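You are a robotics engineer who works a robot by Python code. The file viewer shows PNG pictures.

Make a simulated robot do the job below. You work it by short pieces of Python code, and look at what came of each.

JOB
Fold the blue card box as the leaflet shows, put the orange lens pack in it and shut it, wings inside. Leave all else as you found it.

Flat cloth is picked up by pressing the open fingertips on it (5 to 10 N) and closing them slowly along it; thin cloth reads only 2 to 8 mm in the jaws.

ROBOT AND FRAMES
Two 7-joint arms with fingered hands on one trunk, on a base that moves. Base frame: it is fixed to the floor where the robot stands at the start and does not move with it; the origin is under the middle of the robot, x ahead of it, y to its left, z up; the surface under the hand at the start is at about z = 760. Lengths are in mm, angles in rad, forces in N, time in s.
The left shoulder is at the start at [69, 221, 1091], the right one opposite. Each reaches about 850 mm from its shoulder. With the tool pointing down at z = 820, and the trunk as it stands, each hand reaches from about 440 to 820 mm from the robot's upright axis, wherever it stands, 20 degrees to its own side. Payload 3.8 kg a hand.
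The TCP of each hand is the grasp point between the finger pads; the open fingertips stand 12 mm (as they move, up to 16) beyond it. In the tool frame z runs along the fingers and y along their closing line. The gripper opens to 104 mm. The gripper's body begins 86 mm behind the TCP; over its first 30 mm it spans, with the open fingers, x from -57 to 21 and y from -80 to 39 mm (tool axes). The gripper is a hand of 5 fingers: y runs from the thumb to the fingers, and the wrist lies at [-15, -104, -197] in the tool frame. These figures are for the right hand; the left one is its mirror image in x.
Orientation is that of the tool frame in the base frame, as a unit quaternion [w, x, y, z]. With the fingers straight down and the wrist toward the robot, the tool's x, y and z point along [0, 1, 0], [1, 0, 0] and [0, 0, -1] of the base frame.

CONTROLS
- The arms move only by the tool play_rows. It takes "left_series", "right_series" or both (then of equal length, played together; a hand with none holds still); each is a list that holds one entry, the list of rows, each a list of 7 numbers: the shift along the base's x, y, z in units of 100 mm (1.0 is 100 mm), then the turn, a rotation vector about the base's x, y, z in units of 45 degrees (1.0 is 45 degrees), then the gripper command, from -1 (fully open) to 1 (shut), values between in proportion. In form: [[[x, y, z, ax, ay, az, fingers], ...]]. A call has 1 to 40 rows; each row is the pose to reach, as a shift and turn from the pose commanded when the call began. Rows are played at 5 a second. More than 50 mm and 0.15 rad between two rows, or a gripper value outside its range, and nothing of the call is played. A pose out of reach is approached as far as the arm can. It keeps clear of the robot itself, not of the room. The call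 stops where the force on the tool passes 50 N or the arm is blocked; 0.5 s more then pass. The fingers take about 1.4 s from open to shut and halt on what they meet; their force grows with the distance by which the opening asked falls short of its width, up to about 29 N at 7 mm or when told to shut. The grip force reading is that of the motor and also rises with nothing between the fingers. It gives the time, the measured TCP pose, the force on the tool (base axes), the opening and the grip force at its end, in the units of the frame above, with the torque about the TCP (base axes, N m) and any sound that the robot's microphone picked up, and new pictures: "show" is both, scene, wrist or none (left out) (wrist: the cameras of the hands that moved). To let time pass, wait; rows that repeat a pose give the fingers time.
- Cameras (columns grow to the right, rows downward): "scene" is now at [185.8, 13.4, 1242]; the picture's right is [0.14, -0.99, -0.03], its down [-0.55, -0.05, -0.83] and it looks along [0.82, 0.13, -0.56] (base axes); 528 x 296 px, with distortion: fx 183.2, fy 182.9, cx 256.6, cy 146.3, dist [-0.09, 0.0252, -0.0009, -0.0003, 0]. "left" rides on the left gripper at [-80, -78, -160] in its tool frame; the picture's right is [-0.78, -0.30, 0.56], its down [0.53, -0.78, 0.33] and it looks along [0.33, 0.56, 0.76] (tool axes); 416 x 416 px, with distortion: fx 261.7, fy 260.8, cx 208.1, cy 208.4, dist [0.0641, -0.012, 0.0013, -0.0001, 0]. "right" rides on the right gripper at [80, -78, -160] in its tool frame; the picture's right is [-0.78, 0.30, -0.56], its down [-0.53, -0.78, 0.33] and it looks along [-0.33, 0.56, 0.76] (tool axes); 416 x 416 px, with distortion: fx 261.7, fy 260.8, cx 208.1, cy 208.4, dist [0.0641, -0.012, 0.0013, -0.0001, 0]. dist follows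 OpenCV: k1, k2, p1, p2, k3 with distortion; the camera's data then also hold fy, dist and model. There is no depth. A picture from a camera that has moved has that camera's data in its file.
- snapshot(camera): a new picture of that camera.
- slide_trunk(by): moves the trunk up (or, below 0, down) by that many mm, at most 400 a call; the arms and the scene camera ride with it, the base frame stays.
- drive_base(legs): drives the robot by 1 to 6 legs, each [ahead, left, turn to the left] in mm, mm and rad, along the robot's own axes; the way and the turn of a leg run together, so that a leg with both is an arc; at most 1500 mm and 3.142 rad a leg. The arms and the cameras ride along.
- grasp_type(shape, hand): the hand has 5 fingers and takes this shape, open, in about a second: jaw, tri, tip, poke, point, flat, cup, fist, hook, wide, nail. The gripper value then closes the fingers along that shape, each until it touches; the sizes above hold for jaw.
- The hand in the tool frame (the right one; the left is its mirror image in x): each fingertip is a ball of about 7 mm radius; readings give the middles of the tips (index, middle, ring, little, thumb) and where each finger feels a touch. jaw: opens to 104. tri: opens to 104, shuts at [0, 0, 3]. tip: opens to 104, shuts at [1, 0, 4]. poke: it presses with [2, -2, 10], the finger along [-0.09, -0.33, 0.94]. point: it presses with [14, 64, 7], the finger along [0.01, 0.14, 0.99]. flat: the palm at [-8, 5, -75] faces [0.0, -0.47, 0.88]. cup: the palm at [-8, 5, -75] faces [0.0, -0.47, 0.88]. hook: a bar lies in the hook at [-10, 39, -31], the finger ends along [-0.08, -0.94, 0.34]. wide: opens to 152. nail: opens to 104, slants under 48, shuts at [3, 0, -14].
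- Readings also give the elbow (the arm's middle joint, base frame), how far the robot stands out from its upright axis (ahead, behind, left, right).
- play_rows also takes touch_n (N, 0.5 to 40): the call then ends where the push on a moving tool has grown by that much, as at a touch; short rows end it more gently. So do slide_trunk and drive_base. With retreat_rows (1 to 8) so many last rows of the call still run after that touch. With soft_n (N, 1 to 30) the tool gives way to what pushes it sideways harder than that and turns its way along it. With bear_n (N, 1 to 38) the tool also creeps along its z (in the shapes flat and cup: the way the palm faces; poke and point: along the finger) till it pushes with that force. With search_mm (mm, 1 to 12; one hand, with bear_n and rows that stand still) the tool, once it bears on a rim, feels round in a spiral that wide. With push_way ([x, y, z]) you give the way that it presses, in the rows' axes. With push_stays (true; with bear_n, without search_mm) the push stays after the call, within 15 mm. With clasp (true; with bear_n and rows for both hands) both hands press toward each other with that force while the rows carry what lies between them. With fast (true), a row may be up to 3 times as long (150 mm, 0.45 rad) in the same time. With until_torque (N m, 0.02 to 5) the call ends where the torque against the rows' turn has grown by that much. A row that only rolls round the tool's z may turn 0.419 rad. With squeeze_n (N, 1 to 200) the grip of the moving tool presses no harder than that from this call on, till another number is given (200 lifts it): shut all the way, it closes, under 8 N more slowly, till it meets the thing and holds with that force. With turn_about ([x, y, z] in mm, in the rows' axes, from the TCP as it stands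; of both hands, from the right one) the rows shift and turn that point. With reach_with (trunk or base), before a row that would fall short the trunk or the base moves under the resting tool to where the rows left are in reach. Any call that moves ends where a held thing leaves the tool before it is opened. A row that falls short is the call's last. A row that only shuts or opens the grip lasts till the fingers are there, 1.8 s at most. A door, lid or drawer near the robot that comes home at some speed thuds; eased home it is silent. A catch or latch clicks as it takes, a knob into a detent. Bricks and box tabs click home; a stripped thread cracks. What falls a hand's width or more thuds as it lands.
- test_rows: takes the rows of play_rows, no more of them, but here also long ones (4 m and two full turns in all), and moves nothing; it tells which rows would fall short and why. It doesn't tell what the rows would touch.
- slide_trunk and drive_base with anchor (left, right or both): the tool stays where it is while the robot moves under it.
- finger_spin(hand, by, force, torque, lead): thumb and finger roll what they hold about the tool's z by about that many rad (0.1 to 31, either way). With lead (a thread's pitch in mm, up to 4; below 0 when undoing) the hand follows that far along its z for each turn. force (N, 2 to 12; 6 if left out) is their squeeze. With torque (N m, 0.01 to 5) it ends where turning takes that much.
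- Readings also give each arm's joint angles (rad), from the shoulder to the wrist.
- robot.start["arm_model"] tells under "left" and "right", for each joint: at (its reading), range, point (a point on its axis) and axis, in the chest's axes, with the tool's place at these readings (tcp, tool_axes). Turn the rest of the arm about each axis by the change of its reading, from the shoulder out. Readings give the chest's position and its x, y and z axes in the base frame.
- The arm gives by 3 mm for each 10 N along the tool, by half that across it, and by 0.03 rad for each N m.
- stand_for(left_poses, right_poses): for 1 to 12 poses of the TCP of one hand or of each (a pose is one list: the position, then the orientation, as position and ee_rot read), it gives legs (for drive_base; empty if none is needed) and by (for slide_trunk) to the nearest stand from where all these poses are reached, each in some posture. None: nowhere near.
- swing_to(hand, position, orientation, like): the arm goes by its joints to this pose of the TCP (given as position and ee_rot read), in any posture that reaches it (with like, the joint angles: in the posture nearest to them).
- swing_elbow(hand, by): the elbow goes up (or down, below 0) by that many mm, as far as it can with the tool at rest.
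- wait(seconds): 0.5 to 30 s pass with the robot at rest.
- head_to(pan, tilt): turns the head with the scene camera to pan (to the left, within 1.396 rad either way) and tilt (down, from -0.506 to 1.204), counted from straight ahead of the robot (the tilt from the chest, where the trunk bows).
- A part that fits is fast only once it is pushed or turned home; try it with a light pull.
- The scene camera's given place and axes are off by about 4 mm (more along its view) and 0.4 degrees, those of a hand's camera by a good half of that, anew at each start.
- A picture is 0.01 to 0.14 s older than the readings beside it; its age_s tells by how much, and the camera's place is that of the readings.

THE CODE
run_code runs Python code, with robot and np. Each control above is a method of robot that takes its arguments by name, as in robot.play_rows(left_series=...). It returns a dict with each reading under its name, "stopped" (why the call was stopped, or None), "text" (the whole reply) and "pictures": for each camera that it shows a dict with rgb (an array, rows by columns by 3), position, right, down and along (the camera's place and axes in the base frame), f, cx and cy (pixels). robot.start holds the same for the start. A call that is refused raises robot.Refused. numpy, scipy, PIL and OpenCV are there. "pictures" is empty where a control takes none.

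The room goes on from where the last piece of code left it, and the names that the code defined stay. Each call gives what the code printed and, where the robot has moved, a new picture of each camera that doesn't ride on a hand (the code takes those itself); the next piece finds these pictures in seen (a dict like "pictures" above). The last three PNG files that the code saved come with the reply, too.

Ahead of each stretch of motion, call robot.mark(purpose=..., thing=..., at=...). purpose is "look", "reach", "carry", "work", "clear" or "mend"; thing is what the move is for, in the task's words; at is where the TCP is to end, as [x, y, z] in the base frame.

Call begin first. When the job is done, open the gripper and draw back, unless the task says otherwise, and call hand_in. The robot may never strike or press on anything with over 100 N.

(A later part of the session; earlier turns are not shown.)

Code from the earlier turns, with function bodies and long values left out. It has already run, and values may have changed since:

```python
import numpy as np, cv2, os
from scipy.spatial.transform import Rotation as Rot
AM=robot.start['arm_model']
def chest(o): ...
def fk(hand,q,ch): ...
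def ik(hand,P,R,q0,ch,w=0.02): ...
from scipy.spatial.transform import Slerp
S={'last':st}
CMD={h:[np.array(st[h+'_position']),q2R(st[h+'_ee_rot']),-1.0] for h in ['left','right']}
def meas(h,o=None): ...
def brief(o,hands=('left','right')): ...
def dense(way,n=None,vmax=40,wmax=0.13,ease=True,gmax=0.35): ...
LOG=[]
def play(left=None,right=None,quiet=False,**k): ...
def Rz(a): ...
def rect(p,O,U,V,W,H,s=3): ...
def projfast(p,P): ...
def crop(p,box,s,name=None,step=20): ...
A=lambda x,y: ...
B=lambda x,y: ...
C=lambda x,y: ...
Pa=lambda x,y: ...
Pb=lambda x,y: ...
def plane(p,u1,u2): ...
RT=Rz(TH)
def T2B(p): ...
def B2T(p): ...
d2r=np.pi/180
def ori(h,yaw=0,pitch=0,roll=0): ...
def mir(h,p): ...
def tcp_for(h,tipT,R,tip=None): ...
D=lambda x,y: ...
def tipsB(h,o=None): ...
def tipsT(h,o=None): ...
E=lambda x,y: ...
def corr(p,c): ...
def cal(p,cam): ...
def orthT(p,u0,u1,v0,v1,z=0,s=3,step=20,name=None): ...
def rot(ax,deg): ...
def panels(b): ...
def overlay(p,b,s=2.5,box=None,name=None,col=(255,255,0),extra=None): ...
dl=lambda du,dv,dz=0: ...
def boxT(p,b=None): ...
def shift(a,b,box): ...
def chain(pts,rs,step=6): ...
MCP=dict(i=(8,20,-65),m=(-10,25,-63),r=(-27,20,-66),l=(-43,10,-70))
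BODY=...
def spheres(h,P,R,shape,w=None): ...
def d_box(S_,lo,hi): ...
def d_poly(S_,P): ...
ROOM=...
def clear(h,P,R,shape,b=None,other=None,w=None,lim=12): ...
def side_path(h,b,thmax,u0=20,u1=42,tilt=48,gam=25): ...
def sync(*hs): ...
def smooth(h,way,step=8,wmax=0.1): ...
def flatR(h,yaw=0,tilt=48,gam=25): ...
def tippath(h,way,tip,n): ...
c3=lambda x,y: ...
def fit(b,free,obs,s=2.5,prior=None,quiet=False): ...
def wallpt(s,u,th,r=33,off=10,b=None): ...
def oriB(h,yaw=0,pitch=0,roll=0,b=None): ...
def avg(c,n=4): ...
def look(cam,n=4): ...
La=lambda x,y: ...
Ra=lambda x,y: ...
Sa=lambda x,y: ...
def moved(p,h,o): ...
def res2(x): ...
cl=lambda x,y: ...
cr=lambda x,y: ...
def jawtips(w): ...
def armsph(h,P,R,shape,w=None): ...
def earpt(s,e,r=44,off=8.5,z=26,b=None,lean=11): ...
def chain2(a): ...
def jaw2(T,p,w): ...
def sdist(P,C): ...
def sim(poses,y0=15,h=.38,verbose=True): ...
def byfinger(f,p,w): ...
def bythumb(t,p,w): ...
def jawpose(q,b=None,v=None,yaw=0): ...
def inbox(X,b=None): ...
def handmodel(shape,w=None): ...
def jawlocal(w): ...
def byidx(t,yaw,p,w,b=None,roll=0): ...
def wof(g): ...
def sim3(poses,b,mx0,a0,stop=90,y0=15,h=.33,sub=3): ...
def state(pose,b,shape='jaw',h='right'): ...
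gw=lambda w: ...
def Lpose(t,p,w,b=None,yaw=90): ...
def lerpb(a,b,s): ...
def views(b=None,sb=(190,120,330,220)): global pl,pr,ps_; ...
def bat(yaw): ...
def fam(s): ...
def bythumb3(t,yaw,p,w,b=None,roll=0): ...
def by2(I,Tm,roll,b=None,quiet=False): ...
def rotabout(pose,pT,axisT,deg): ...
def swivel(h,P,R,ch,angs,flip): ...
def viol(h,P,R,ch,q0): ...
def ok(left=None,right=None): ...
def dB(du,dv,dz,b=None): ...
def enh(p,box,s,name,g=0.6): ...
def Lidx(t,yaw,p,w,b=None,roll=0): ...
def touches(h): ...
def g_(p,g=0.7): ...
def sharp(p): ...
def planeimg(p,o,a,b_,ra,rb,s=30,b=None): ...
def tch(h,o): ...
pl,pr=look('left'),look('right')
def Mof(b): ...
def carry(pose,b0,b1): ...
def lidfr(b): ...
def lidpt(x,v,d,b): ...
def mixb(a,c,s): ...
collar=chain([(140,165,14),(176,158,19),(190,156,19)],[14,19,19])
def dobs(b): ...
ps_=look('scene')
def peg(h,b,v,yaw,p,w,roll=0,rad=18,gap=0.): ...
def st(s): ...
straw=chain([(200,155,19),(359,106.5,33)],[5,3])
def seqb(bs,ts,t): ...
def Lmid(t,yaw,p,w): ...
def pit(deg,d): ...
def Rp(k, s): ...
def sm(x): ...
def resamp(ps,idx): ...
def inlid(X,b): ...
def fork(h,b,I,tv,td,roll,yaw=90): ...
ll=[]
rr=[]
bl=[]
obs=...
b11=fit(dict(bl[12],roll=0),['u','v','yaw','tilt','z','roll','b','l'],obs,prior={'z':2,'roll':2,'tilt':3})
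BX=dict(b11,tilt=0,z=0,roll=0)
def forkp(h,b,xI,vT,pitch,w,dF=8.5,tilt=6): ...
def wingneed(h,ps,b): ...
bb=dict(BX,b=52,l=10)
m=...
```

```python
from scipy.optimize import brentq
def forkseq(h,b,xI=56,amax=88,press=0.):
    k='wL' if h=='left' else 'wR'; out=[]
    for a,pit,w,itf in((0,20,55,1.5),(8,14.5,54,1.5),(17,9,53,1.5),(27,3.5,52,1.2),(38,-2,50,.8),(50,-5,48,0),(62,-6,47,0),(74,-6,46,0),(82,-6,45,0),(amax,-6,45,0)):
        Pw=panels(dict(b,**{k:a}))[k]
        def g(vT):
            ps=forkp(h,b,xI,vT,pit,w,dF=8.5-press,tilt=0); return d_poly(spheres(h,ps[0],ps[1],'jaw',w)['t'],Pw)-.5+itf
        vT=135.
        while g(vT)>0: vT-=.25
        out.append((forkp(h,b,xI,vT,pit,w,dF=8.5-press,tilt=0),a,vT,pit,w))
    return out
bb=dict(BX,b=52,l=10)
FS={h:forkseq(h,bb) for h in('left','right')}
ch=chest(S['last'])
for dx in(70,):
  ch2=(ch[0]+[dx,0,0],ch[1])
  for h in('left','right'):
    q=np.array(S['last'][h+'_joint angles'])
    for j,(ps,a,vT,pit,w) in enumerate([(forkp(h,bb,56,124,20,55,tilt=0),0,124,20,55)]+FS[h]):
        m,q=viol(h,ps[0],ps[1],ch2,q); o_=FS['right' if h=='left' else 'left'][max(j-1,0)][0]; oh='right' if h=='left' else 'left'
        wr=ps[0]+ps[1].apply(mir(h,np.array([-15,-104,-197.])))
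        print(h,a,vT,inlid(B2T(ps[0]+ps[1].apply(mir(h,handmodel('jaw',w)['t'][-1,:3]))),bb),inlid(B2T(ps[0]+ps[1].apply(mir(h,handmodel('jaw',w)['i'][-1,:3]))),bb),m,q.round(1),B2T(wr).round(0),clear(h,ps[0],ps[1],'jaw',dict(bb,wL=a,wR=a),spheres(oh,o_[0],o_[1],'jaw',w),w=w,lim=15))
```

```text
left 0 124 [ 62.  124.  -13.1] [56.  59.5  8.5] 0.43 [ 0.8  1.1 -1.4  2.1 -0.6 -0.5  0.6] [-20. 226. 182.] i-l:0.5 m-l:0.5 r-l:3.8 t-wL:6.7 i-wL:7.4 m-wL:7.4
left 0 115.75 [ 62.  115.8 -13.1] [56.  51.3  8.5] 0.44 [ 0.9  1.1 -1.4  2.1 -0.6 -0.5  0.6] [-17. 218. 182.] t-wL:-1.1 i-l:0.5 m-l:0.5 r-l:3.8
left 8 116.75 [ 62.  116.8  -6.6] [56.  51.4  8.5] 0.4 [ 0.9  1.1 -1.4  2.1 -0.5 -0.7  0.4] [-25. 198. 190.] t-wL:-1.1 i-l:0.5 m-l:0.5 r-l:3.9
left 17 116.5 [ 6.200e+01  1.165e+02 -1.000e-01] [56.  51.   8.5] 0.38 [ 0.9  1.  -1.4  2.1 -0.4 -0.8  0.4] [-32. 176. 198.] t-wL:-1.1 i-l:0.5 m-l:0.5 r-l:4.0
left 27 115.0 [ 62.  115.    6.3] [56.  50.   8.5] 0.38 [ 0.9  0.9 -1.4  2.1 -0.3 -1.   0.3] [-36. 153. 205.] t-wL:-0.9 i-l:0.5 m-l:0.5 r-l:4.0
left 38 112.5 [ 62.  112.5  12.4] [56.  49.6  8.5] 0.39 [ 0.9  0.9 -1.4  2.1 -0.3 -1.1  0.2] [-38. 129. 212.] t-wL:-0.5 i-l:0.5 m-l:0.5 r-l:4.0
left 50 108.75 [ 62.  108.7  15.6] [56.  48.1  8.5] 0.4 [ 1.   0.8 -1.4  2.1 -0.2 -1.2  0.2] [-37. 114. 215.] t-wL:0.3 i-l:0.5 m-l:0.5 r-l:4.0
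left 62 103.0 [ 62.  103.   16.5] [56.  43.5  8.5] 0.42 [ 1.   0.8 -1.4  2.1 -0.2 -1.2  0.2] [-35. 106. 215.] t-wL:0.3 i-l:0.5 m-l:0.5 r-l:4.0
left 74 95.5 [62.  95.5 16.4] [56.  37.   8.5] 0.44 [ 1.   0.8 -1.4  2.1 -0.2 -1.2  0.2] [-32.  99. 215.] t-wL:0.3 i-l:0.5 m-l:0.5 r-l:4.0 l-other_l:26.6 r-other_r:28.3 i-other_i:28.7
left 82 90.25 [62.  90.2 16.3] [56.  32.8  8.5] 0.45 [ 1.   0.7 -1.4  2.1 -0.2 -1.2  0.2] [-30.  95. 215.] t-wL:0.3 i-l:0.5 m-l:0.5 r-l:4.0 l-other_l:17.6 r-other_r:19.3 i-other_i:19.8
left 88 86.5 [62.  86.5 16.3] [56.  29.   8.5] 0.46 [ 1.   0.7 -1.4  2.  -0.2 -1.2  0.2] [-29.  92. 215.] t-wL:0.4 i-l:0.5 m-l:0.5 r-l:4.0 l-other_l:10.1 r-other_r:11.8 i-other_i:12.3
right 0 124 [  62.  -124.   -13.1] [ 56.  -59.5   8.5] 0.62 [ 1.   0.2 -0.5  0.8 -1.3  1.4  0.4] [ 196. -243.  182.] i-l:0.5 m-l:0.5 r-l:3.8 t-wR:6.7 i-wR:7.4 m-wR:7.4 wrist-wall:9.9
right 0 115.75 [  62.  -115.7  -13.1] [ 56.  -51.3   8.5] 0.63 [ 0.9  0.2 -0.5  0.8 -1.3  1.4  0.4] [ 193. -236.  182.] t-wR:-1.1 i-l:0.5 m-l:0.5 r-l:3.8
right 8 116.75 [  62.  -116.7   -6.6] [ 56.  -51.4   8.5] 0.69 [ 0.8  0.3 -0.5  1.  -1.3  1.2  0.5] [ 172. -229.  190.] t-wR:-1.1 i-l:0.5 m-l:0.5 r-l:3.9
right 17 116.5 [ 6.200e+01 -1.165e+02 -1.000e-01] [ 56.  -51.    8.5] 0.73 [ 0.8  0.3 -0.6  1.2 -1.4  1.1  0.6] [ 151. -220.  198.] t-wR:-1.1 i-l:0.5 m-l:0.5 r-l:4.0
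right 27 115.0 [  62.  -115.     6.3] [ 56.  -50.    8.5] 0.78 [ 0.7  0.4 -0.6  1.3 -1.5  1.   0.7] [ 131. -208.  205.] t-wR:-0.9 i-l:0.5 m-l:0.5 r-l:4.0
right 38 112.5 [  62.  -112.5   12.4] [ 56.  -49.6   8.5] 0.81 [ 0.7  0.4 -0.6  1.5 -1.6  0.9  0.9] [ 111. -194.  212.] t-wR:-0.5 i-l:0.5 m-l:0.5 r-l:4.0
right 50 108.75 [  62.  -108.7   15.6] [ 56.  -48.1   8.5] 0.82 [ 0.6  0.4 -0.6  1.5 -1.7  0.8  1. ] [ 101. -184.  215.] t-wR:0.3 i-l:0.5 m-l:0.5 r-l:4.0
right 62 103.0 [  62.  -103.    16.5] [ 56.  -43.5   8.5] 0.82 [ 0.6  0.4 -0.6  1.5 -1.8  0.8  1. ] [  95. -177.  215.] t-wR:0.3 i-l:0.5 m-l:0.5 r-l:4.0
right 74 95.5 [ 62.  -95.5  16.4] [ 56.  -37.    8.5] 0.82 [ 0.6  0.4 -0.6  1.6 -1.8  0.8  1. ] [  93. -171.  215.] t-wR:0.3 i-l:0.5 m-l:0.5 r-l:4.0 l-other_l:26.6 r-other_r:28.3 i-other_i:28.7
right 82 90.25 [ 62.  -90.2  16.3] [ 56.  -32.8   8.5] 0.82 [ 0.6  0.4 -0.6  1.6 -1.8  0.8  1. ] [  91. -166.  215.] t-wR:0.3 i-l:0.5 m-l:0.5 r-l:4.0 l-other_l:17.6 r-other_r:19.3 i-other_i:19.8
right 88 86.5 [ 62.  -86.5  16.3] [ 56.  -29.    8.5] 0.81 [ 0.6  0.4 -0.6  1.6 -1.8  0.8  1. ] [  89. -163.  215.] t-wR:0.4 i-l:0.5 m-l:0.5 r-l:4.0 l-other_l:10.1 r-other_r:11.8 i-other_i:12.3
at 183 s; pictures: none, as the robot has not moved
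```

```python
bb=dict(BX,b=54,l=10)
preL=forkp('left',bb,56,124,16,52,dF=46,tilt=0); preR=forkp('right',bb,56,124,16,52,dF=46,tilt=0); preR0=(preR[0]-[70,0,0],preR[1],preR[2])
L0=tuple(CMD['left']); R0c=tuple(CMD['right'])
def mixR(a,c,s): return Slerp([0,1],Rot.concatenate([a,c]))(s)
wl=[L0,(L0[0]+dB(10,0,16,BX),L0[1],L0[2]),(L0[0]+dB(4,4,36,BX),mixR(L0[1],preL[1],.08),L0[2]),(L0[0]+dB(-32,18,34,BX),mixR(L0[1],preL[1],.35),L0[2]),(preL[0]+dB(-8,0,22,BX),mixR(L0[1],preL[1],.75),preL[2]),preL]
wr=[(R0c[0],R0c[1],gw(30)),(R0c[0]+dB(0,0,22,BX),R0c[1],gw(32)),(R0c[0]+dB(2,0,56,BX),mixR(R0c[1],preR[1],.06),gw(36)),(R0c[0]+dB(25,-10,88,BX),mixR(R0c[1],preR[1],.35),gw(52)),preR0]
rr=[wr[0]]+dense(wr,vmax=22,wmax=.125); ll=[L0]+dense(wl,n=len(rr)-1,vmax=16,wmax=.125)
def arm2(h,ps,q,ch):
    sp=spheres(h,ps[0],ps[1],'jaw',wof(ps[2])); q,e1,e2=ik(h,ps[0],ps[1],q,ch); pt=B2T(fk(h,q,ch)[2])
    sp['fore']=chain([pt[3],pt[3]+(pt[5]-pt[3])*.2,pt[3]+(pt[5]-pt[3])*.3,pt[5]],[55,45,28,34]); return sp,q,e1
def check(ll,rr,bs,ch=None,lim=14,skip=()):
    ch=ch or chest(S['last']); qs={h:np.array(S['last'][h+'_joint angles']) for h in('left','right')}; n=len(ll or rr); pv={h:CMD[h] for h in qs}
    for j in range(n):
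        sp={}; txt=''
        for h,ps in(('left',ll),('right',rr)):
            p=ps[j] if ps else CMD[h]; sp[h],qs[h],e=arm2(h,p,qs[h],ch); out=[]
            if not ps: continue
            b=bs[j] if isinstance(bs,list) else bs
            for k,S_ in sp[h].items():
                for n_,(lo,hi) in ROOM.items():
                    d=d_box(S_,lo,hi)
                    if d<lim: out.append((round(d,1),k,n_))
                for n_,Pn in (panels(b).items() if b else []):
                    if n_.startswith(('slot','e')) or n_ in skip: continue
                    d=d_poly(S_,Pn)
                    if d<lim*.5: out.append((round(d,1),k,n_))
            txt+=f" | {h[0]} {B2T(p[0]).round(0)} st{np.linalg.norm(p[0]-pv[h][0]):.0f} {(p[1]*pv[h][1].inv()).magnitude():.2f} e{e:.0f} "+' '.join(f'{k}-{n_}:{d}' for d,k,n_ in sorted(out)[:4]); pv[h]=p
        dm=min(((np.linalg.norm(A[:,None,:3]-B[None,:,:3],axis=2)-A[:,None,3]-B[None,:,3]).min(),a,c) for a,A in sp['left'].items() for c,B in sp['right'].items())
        print(j,txt,f'| LR {dm[0]:.0f} {dm[1]}-{dm[2]}' if dm[0]<40 else '')
    return qs
print(check(ll,rr,dict(BX,b=62,l=11))); ok(ll,rr)
```

```text
0  | l [162.  71. 136.] st0 0.00 e0 i-l:-2.6 | r [ 48. -50.  19.] st0 0.00 e0 i-base:0.7 m-base:1.5 i-table:3.2 m-table:4.0 
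1  | l [164.  72. 141.] st5 0.00 e0 i-l:-0.5 | r [ 48. -50.  28.] st9 0.00 e0 i-table:11.9 m-table:12.7 
2  | l [169.  74. 150.] st11 0.00 e0 i-l:3.9 | r [ 48. -50.  46.] st19 0.02 e0  
3  | l [168.  75. 161.] st11 0.05 e0 i-l:3.1 | r [ 49. -49.  68.] st22 0.08 e0  
4  | l [163.  76. 172.] st12 0.07 e0  | r [ 53. -49.  80.] st12 0.11 e0  
5  | l [154.  76. 172.] st9 0.10 e0  | r [ 59. -49.  87.] st9 0.12 e0  
6  | l [145.  75. 171.] st9 0.10 e0  | r [ 64. -49.  93.] st9 0.12 e0  
7  | l [136.  74. 171.] st9 0.10 e0  | r [ 70. -49. 100.] st9 0.12 e0  
8  | l [127.  74. 171.] st9 0.10 e0  | r [ 75. -48. 107.] st8 0.12 e0  
9  | l [124.  78. 166.] st7 0.10 e0  | r [ 81. -49. 108.] st6 0.12 e0  
10  | l [123.  84. 161.] st8 0.10 e0  | r [ 87. -49. 109.] st6 0.12 e0  
11  | l [122.  90. 156.] st8 0.10 e0  | r [ 93. -49. 110.] st6 0.12 e0  
12  | l [121.  95. 152.] st8 0.10 e0  | r [ 98. -49. 111.] st6 0.12 e0  
13  | l [120. 101. 147.] st8 0.10 e0  | r [104. -49. 112.] st6 0.12 e0  
14  | l [119. 106. 142.] st8 0.10 e0  | r [110. -50. 113.] st6 0.12 e0  
15  | l [120. 109. 136.] st6 0.10 e0  | r [116. -50. 114.] st6 0.12 e0  
16  | l [122. 110. 131.] st6 0.10 e0  | r [122. -50. 115.] st6 0.12 e0  
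17  | l [124. 111. 125.] st6 0.10 e0  | r [128. -50. 116.] st6 0.12 e0  
18  | l [126. 112. 120.] st5 0.08 e0  | r [133. -50. 117.] st5 0.11 e0 wrist-wall:8.1 
19  | l [126. 112. 118.] st2 0.04 e0  | r [135. -50. 118.] st2 0.05 e0 wrist-wall:5.0 
{'left': array([ 1.06034077,  1.00166735, -1.51531714,  2.02805427, -0.43410801,
       -0.6289701 ,  0.45990861]), 'right': array([ 0.68815724,  0.27613197, -0.32118651,  1.21898759, -1.47242513,
        1.36852758,  0.5706377 ])}
every row is in reach
at 183 s; pictures: scene
```

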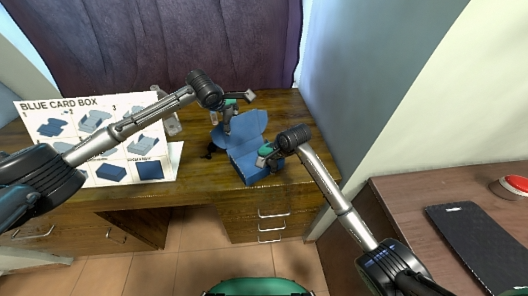

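```python
BX=dict(b11,tilt=0,z=0,roll=0,v=b11['v']+22); bb=dict(BX,b=54,l=10); print('pump',dobs(bb),dobs(dict(bb,b=44)))
preL=forkp('left',bb,56,124,12,52,dF=46,tilt=0); preR=forkp('right',bb,56,124,12,52,dF=46,tilt=0); preR0=(preR[0]-[70,0,0],preR[1],preR[2])
sh=dl(0,22,0); L1=L0[0]+sh; R1=R0c[0]+sh
wl=[(L1+dB(10,0,16,BX),L0[1],L0[2]),(L1+dB(4,4,36,BX),mixR(L0[1],preL[1],.08),L0[2]),(L1+dB(-32,18,34,BX),mixR(L0[1],preL[1],.35),L0[2]),(preL[0]+dB(-8,0,22,BX),mixR(L0[1],preL[1],.75),preL[2]),preL]
wr=[(R1,R0c[1],gw(30)),(R1+dB(0,0,22,BX),R0c[1],gw(30)),(R1+dB(2,0,56,BX),mixR(R0c[1],preR[1],.06),gw(36)),(R1+dB(25,-10,88,BX),mixR(R0c[1],preR[1],.35),gw(52)),preR0]
ks=(.25,.72,1.)
rr=[(R0c[0]+sh*k,R0c[1],1.) for k in ks]+[wr[0]]+dense(wr,vmax=24,wmax=.135)
ll=[(L0[0]+sh*k+dB(10,0,6,BX)*k,L0[1],L0[2]) for k in ks]+[wl[0]]+dense(wl,n=len(rr)-4,vmax=16,wmax=.135)
bs=[dict(BX,b=62,l=11,v=BX['v']-22*(1-k)) for k in ks]+[dict(BX,b=62,l=11)]*(len(rr)-3)
print(check(ll,rr,bs)); okk=ok(ll,rr)
```

```text
pump 30.5 20.5
0  | l [164.  77. 138.] st7 0.00 e0 i-l:-0.0 | r [ 48. -44.  19.] st5 0.00 e0 i-i:-6.1 t-f:-5.1 m-i:-3.7 t-t:-2.2 
1  | l [168.  90. 141.] st13 0.00 e0 i-l:4.0 | r [ 48. -34.  19.] st10 0.00 e0 i-i:-6.1 t-f:-5.1 m-i:-3.7 t-t:-2.2 
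2  | l [171.  97. 142.] st8 0.00 e0 i-l:6.7 | r [ 48. -28.  19.] st6 0.00 e0 i-i:-6.1 t-f:-5.1 m-i:-3.7 t-t:-2.2 
3  | l [171.  97. 152.] st10 0.00 e0 i-l:5.4 | r [ 48. -28.  19.] st0 0.00 e0 i-base:0.7 m-base:1.5 i-table:3.2 m-table:4.0 
4  | l [169.  97. 157.] st4 0.02 e0 i-l:3.4 | r [ 48. -28.  28.] st9 0.00 e0 t-f:7.0 t-t:7.0 i-table:12.4 m-table:13.2 
5  | l [166.  98. 165.] st9 0.05 e0 i-l:4.9 | r [ 48. -28.  48.] st20 0.02 e0  
6  | l [161.  98. 172.] st9 0.07 e0  | r [ 49. -27.  70.] st23 0.08 e0  
7  | l [152.  97. 172.] st9 0.09 e0  | r [ 54. -27.  81.] st11 0.12 e0  
8  | l [143.  97. 171.] st9 0.09 e0  | r [ 60. -27.  88.] st9 0.13 e0  
9  | l [134.  96. 171.] st9 0.09 e0  | r [ 66. -27.  96.] st9 0.13 e0  
10  | l [125.  96. 170.] st9 0.09 e0  | r [ 71. -27. 103.] st9 0.13 e0  
11  | l [124. 101. 166.] st7 0.09 e0  | r [ 77. -27. 107.] st7 0.13 e0  
12  | l [123. 106. 161.] st7 0.09 e0  | r [ 83. -27. 109.] st6 0.13 e0  
13  | l [121. 112. 156.] st7 0.09 e0  | r [ 89. -27. 110.] st6 0.13 e0  
14  | l [120. 117. 152.] st7 0.09 e0  | r [ 95. -27. 111.] st6 0.13 e0  
15  | l [119. 122. 147.] st7 0.09 e0  | r [101. -27. 112.] st6 0.13 e0  
16  | l [118. 128. 142.] st7 0.09 e0  | r [107. -28. 114.] st6 0.13 e0  
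17  | l [119. 130. 137.] st6 0.09 e0  | r [113. -28. 115.] st6 0.13 e0  
18  | l [121. 130. 131.] st6 0.09 e0  | r [119. -28. 116.] st6 0.13 e0  
19  | l [122. 131. 126.] st6 0.09 e0  | r [125. -28. 117.] st6 0.13 e0  
20  | l [124. 132. 121.] st5 0.08 e0  | r [131. -29. 118.] st5 0.11 e0  
21  | l [125. 132. 119.] st2 0.04 e0  | r [133. -29. 119.] st2 0.05 e0  
{'left': array([ 1.05883337,  1.03360914, -1.50962714,  2.06162816, -0.37803605,
       -0.69237566,  0.41561869]), 'right': array([ 0.63886674,  0.28443444, -0.37112605,  1.34008947, -1.52237849,
        1.24275949,  0.65290309])}
every row is in reach
at 183 s; pictures: scene
```

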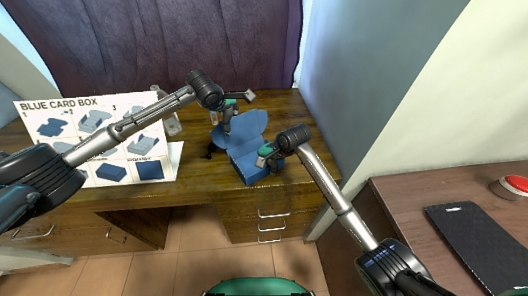

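```python
ll[3]=ll[2]; ll[4]=(ll[2][0]+[0,0,9],ll[4][1],ll[4][2]); ll[5]=(ll[5][0]+[0,0,-2],ll[5][1],ll[5][2])
if ok(ll,rr):
    robot.mark(purpose='reach',thing='wings of the blue card box',at=preL[0].round().tolist())
    o=play(ll,rr); views(bb)
    print(o['left_fingertips'],o['right_fingertips'])
```

```text
every row is in reach
t 189.2 stopped None {}
  left [514.2, 144.7, 880.3] [-0.054, 0.828, 0.172, 0.532] F [0.2, -0.1, 0.1] T [0.0, 0.02, 0.03] w 52.9 g 0.1 elb [148.6, 457.2, 1072.1]
  right [539.1, -16.3, 875.5] [0.487, -0.277, 0.798, 0.224] F [-0.2, 0.4, -0.8] T [0.02, -0.02, 0.04] w 50.6 g 0.1 elb [174.6, -316.4, 949.8]
   > left joints allow a turn about the tool's z of: [4.014, -3.665]
   > right joints allow a turn about the tool's z of: [3.491, -2.618]
[[-6.4, 32.9, 4.4], [10.6, 34.3, 3.9], [27.8, 34.0, 1.1], [43.3, 35.5, -12.8], [-0.2, -34.3, 2.3]] [[6.4, 32.6, 3.7], [-11.6, 32.0, 3.6], [-28.0, 32.7, 0.0], [-41.6, 35.5, -12.8], [0.0, -33.7, 3.4]]
at 189 s; pictures: scene, a_l.png, a_r.png, a_s.png
```

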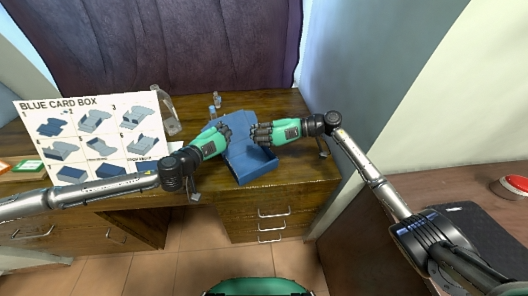

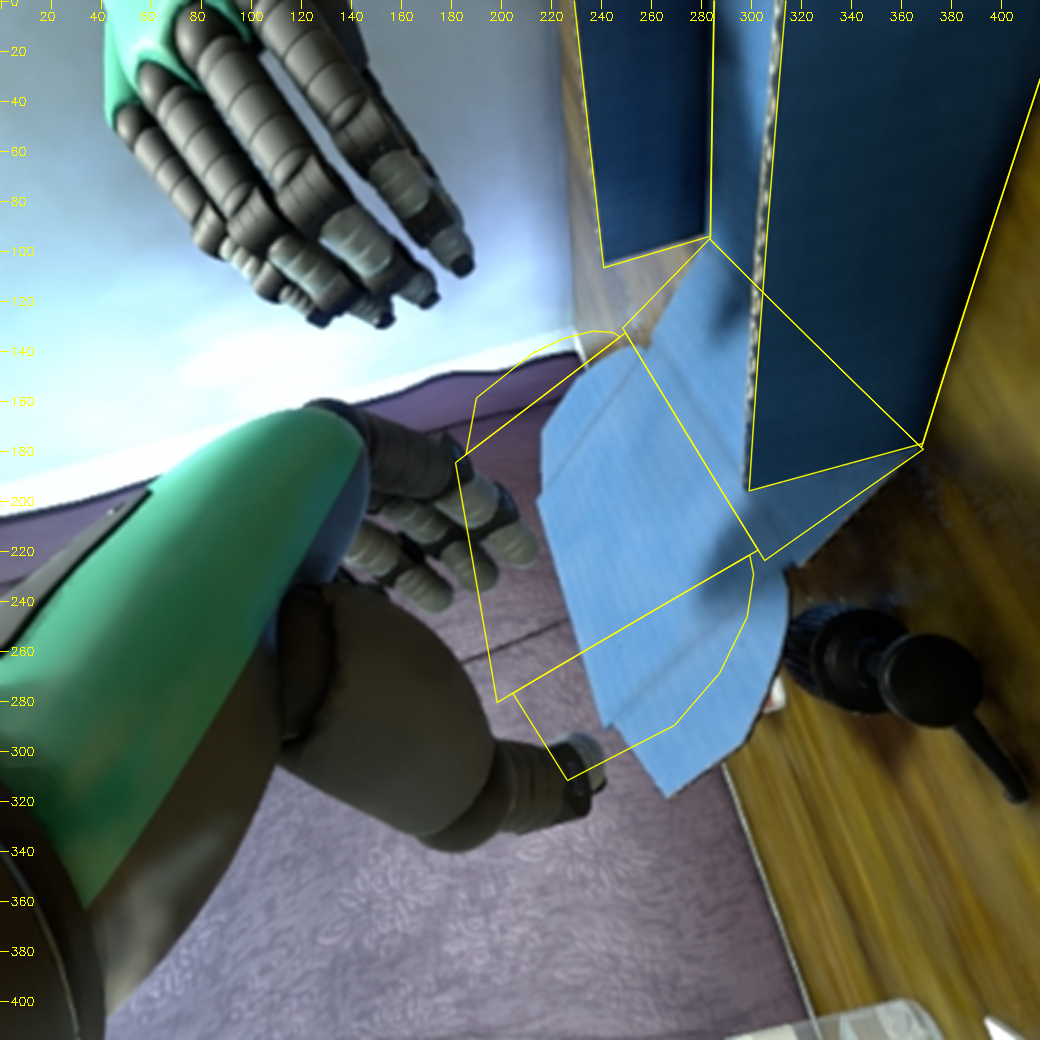

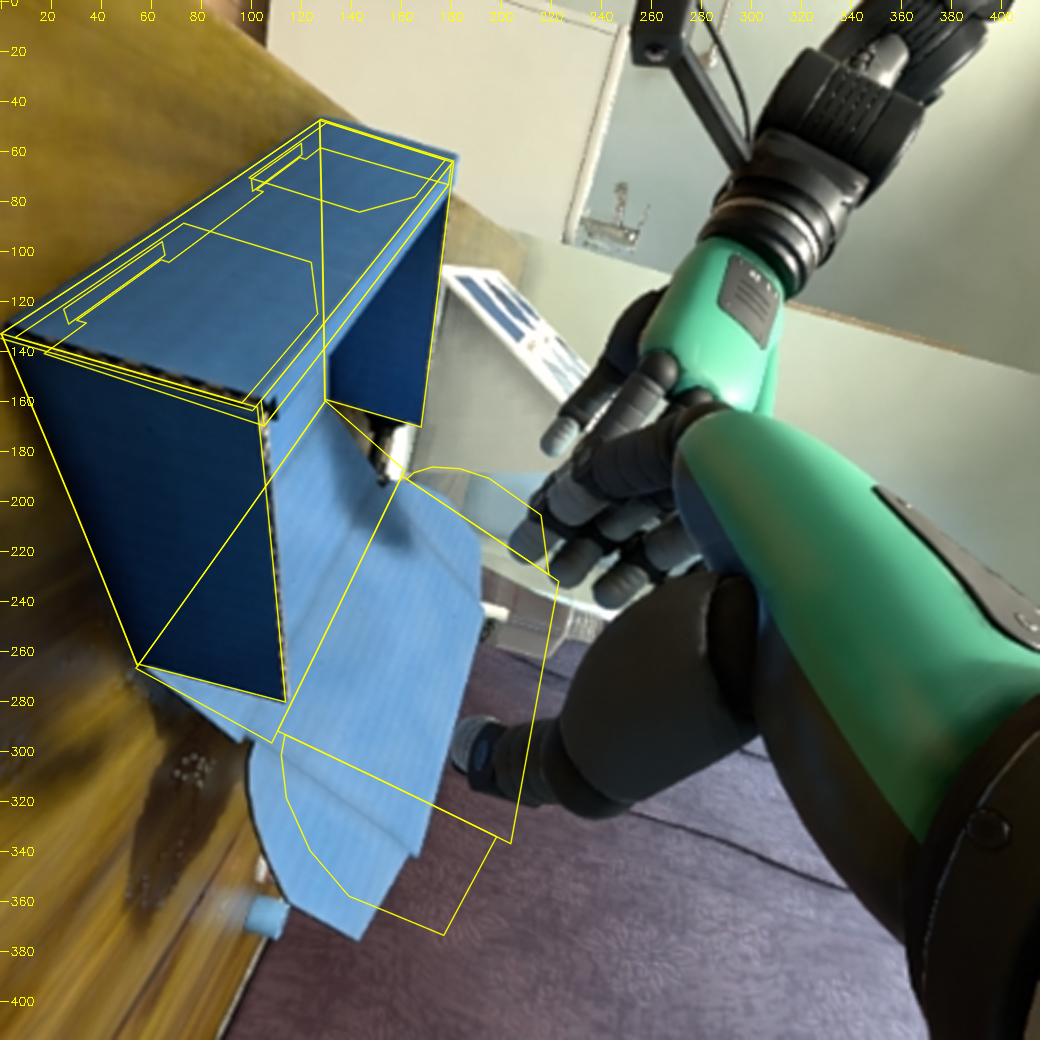

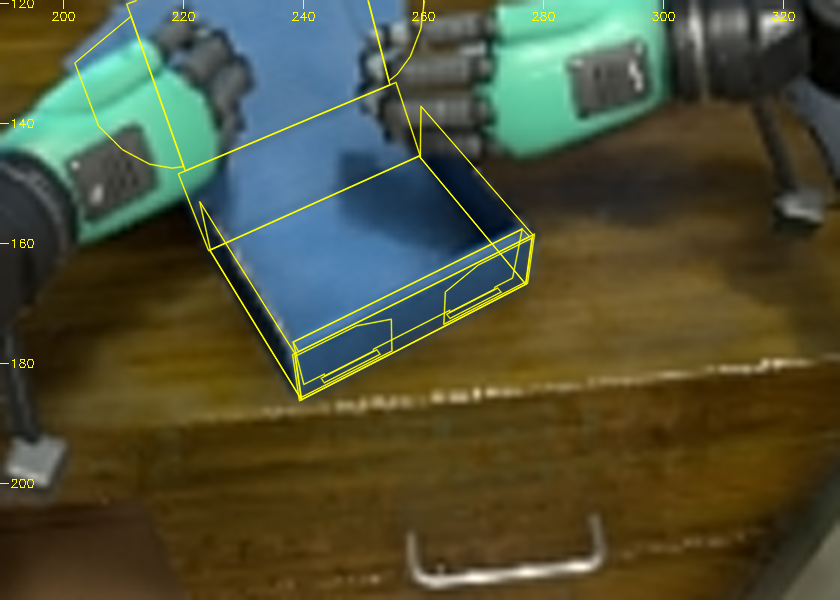

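```python
obs=[(pl,'l',3,(537,502)),(pl,'l',2,(606,729)),(pl,'wL',2,(667,798)),(pl,'wL',3,(748,738)),(pl,'sR',2,(603,267)),(pl,'sL',2,(746,491)),(pl,'sL',1,(923,446)),(pl,'b',2,(805,566)),
(pr,'l',3,(418,857)),(pr,'wR',2,(359,941)),(pr,'wR',3,(290,902)),(pr,'b',3,(240,742)),(pr,'sR',2,(286,701)),(pr,'sR',1,(136,665)),(pr,'sL',2,(421,427)),(pr,'l',2,(481,596))]
b12=fit(dict(bb,b=40,l=4),['u','v','yaw','b','l','wL','wR'],obs)
views(b12,(190,90,330,200))
crop(ps_,(300,60,528,296),4,'/tmp/a_s.png');
```

```text
{'u': 35.3, 'v': -11.0, 'yaw': 24.6, 'sL': np.float64(90.0), 'sR': np.float64(90.0), 'eL': np.float64(90.0), 'eR': np.float64(90.0), 'f': np.float64(90.0), 't': np.float64(90.0), 'i': np.float64(90.0), 'b': 33.4, 'l': 9.9, 'wL': 1.2, 'wR': 4.3, 'tilt': 0, 'z': 0, 'roll': 0} res [-0.0, -0.5, -0.4, 0.1, 0.5, 0.3, -0.9, 2.0, 0.2, -0.4, 1.1, -0.4, -0.3, -1.4, -0.9, 3.1, -1.1, -0.4, 0.1, -0.9, -0.2, -0.4, -1.3, 2.9, -0.4, 0.4, -0.1, -0.6, 0.0, 0.1, 1.4, 5.2]
at 189 s; pictures: a_l.png, a_r.png, a_s.png
```

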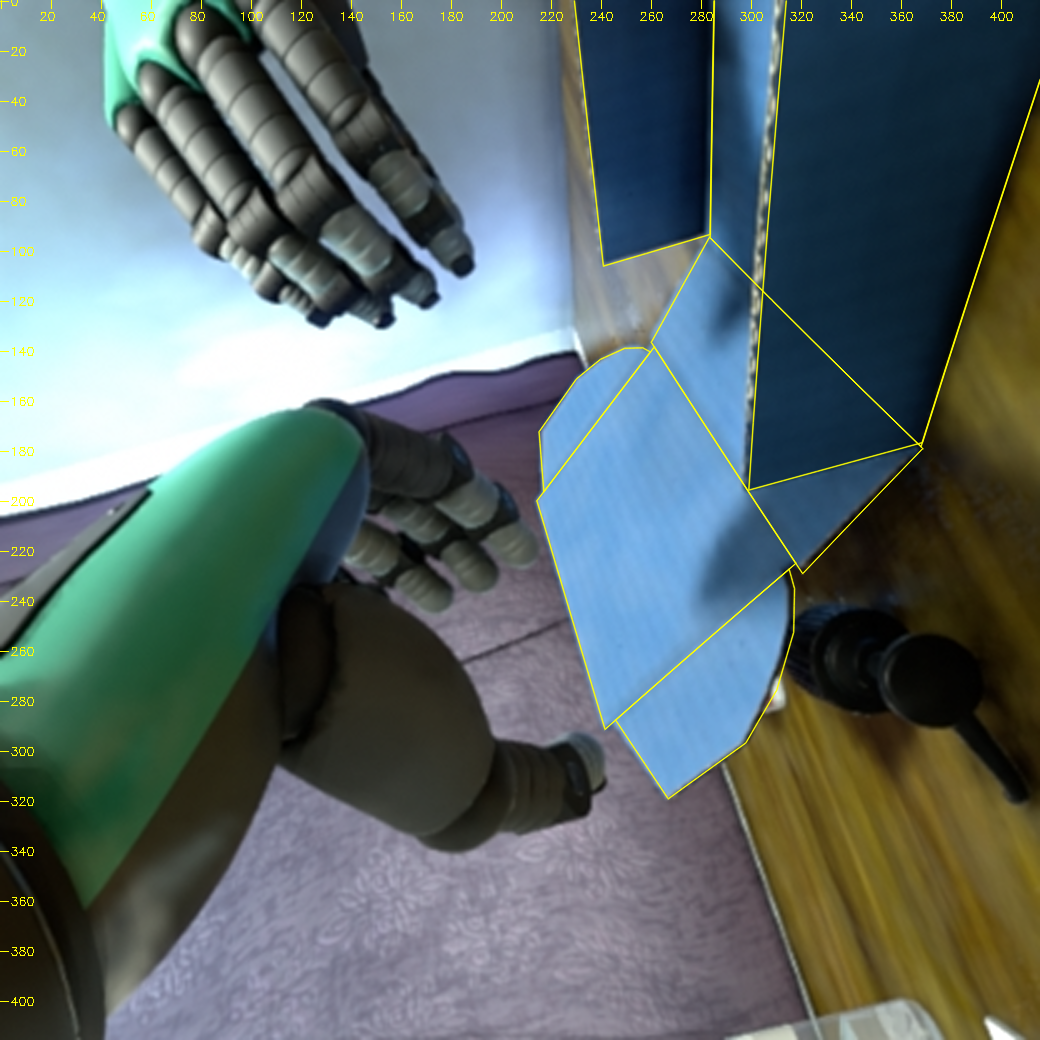

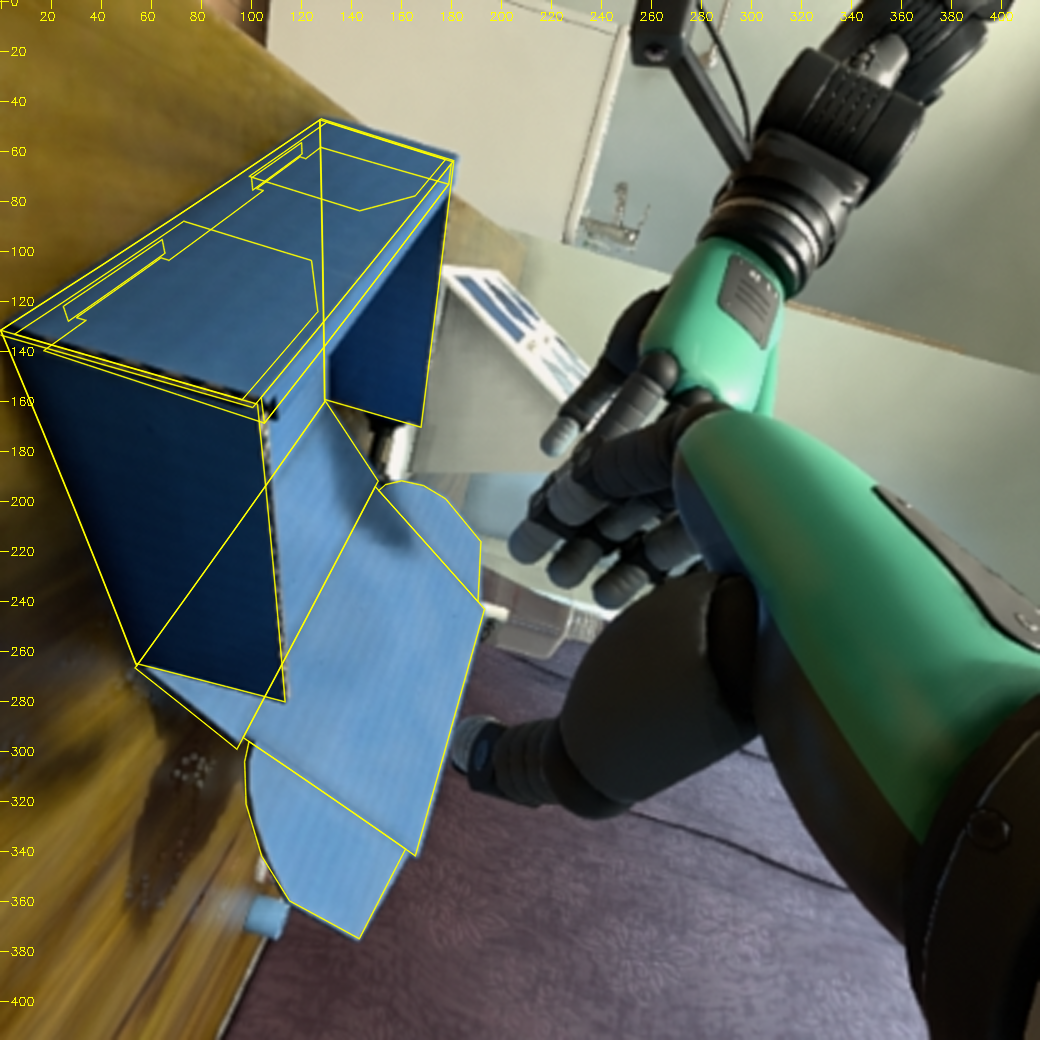

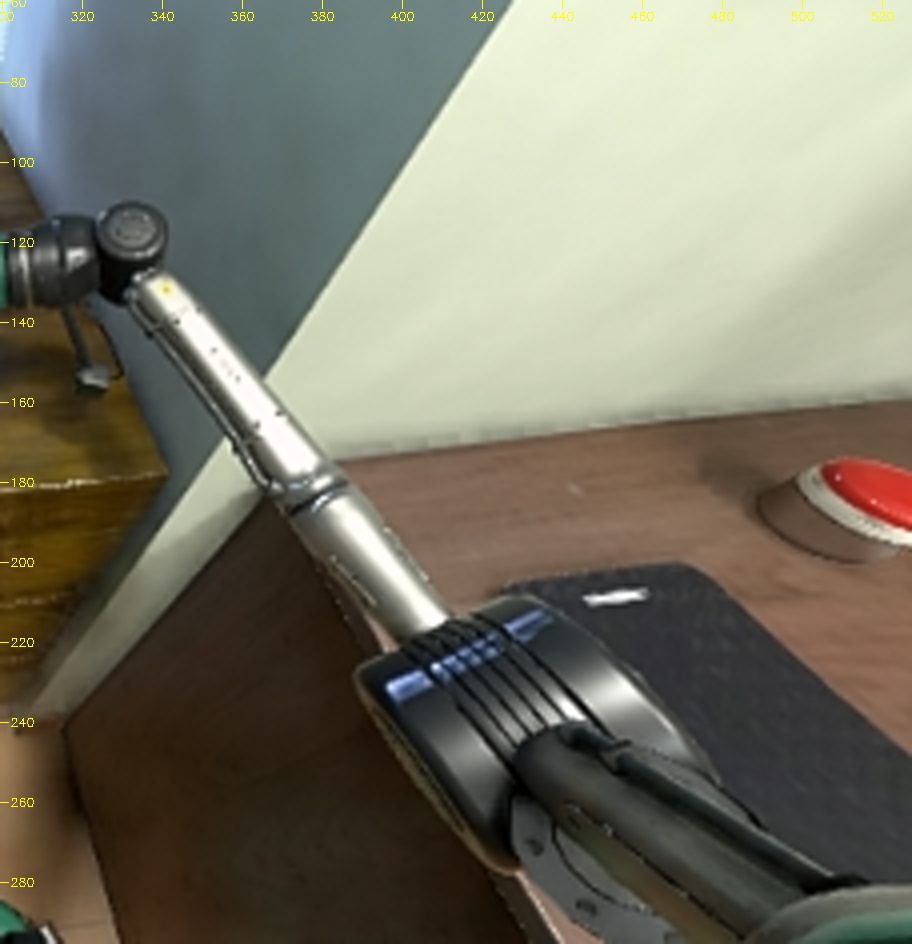

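```python
BX=dict(b12,wL=0,wR=0); bb=dict(BX); print('pump',dobs(bb),dobs(dict(bb,b=30,l=8)))
def chmove(ch,leg,o=None):
    o=o or S['last']; x,y,hd=o['robot x, y, heading']; c=np.array([x,y,0]); Q=rot([0,0,1],leg[2]/d2r); t=rot([0,0,1],hd/d2r)@[leg[0],leg[1],0]
    return (c+t+Q@(ch[0]-c),Q@ch[1])
ch=chest(S['last'])
for tl in(6,):
 for leg in([70,0,0],[100,40,0],[70,50,.2],[50,70,.3]):
  ch2=chmove(ch,leg); print(leg)
  for h in('left','right'):
    q=np.array(S['last'][h+'_joint angles'])
    for vT,pit,w in((124,19,52),(86,-6,40)):
        ps=forkp(h,bb,58,vT,pit,w,tilt=tl); sp,q,e=arm2(h,ps,q,ch2); rg=np.array(AM[h]['range'])
        wr=ps[0]+ps[1].apply(mir(h,np.array([-15,-104,-197.])))
        print('  ',h,vT,'e',round(e),q.round(1),round(min((rg[:,1]-q).min(),(q-rg[:,0]).min()),2),'wr',B2T(wr).round(0),'elb',B2T(fk(h,q,ch2)[2][3]).round(0),{k:round(d_box(sp[k],*ROOM['wall'])) for k in('fore','wrist','cam')} if h=='right' else round(min(np.min(np.linalg.norm(sp['t'][:,None,:3]-np.vstack([straw,collar])[None,:,:3],axis=2)-sp['t'][:,None,3]-np.vstack([straw,collar])[None,:,3]),99)))
```

```text
pump 8.9 4.5
[70, 0, 0]
   left 124 e 0 [ 1.   1.2 -1.4  2.  -0.4 -0.3  0.6] 0.55 wr [ 24. 266. 188.] elb [-169.  500.  317.] 35
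   left 86 e 0 [ 1.2  0.9 -1.5  2.   0.1 -1.   0.2] 0.53 wr [ 25. 141. 232.] elb [-101.  438.  301.] 41
   right 124 e 3 [ 1.2 -0.  -0.5  0.2 -1.4  1.4  0.4] 0.17 wr [ 238. -201.  188.] elb [ -78. -192.  304.] {'fore': 59, 'wrist': 51, 'cam': 72}
   right 86 e 0 [ 0.8  0.2 -0.6  1.3 -2.   1.   1.2] 0.58 wr [ 143. -118.  232.] elb [-160. -239.  193.] {'fore': 68, 'wrist': 133, 'cam': 149}
[100, 40, 0]
   left 124 e 0 [ 1.   1.1 -1.5  2.1 -0.4 -0.4  0.6] 0.44 wr [ 24. 266. 188.] elb [-130.  531.  311.] 35
   left 86 e 0 [ 1.1  0.8 -1.5  2.   0.1 -1.2  0.3] 0.47 wr [ 25. 141. 232.] elb [-58. 455. 287.] 41
   right 124 e 0 [ 1.   0.2 -0.6  0.7 -1.4  1.4  0.6] 0.6 wr [ 238. -201.  188.] elb [ -87. -216.  241.] {'fore': 40, 'wrist': 51, 'cam': 72}
   right 86 e 0 [ 0.7  0.3 -0.6  1.5 -1.9  1.   1.2] 0.72 wr [ 143. -118.  232.] elb [-158. -241.  181.] {'fore': 65, 'wrist': 133, 'cam': 149}
[70, 50, 0.2]
   left 124 e 0 [ 1.2  0.8 -1.6  1.8 -0.2 -0.3  0.4] 0.71 wr [ 24. 266. 188.] elb [-162.  516.  296.] 35
   left 86 e 0 [ 1.3  0.4 -1.7  1.7  0.2 -1.   0.3] 0.76 wr [ 25. 141. 232.] elb [-100.  438.  302.] 41
   right 124 e 0 [ 0.9  0.4 -0.5  0.9 -1.3  1.4  0.6] 0.6 wr [ 238. -201.  188.] elb [ -88. -219.  232.] {'fore': 38, 'wrist': 51, 'cam': 72}
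   right 86 e 0 [ 0.6  0.5 -0.4  1.6 -1.9  1.   1.2] 0.94 wr [ 143. -118.  232.] elb [-155. -251.  188.] {'fore': 58, 'wrist': 133, 'cam': 149}
[50, 70, 0.3]
   left 124 e 0 [ 1.3  0.5 -1.7  1.6 -0.1 -0.3  0.4] 0.88 wr [ 24. 266. 188.] elb [-173.  508.  296.] 35
   left 86 e 0 [ 1.4  0.2 -1.7  1.5  0.3 -0.9  0.2] 0.62 wr [ 25. 141. 232.] elb [-120.  425.  314.] 41
   right 124 e 0 [ 0.8  0.6 -0.4  0.8 -1.3  1.4  0.6] 0.57 wr [ 238. -201.  188.] elb [ -88. -204.  237.] {'fore': 51, 'wrist': 51, 'cam': 72}
   right 86 e 0 [ 0.5  0.7 -0.3  1.6 -1.8  1.   1.2] 0.93 wr [ 143. -118.  232.] elb [-158. -245.  199.] {'fore': 63, 'wrist': 133, 'cam': 149}
at 189 s; pictures: none, as the robot has not moved
```

```python
robot.mark(purpose='reach',thing='wings of the blue card box',at=(meas('right')[0]+[95,30,0]).round().tolist())
o=robot.drive_base(legs=[[95,30,0]],anchor='left'); S['last']=o; LOG.append(o); brief(o,['left','right']); sync('left','right')
print(o['robot x, y, heading'],o['chest position']); views(BX,(170,110,350,240))
```

```text
t 192.2 stopped None {}
  left [513.0, 142.6, 879.9] [-0.055, 0.828, 0.172, 0.53] F [-0.1, -0.8, -0.5] T [0.0, 0.02, -0.01] w 52.9 g 0.0 elb [220.3, 493.8, 1058.3]
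  right [633.6, 12.5, 874.8] [0.486, -0.275, 0.799, 0.223] F [-0.2, 0.4, -0.2] T [0.02, 0.0, -0.01] w 50.6 g 0.0 elb [264.4, -287.8, 947.1]
[52.6, 30.0, 0.001] [58.8, 29.3, 1174.1]
at 192 s; pictures: scene, a_l.png, a_r.png, a_s.png
```

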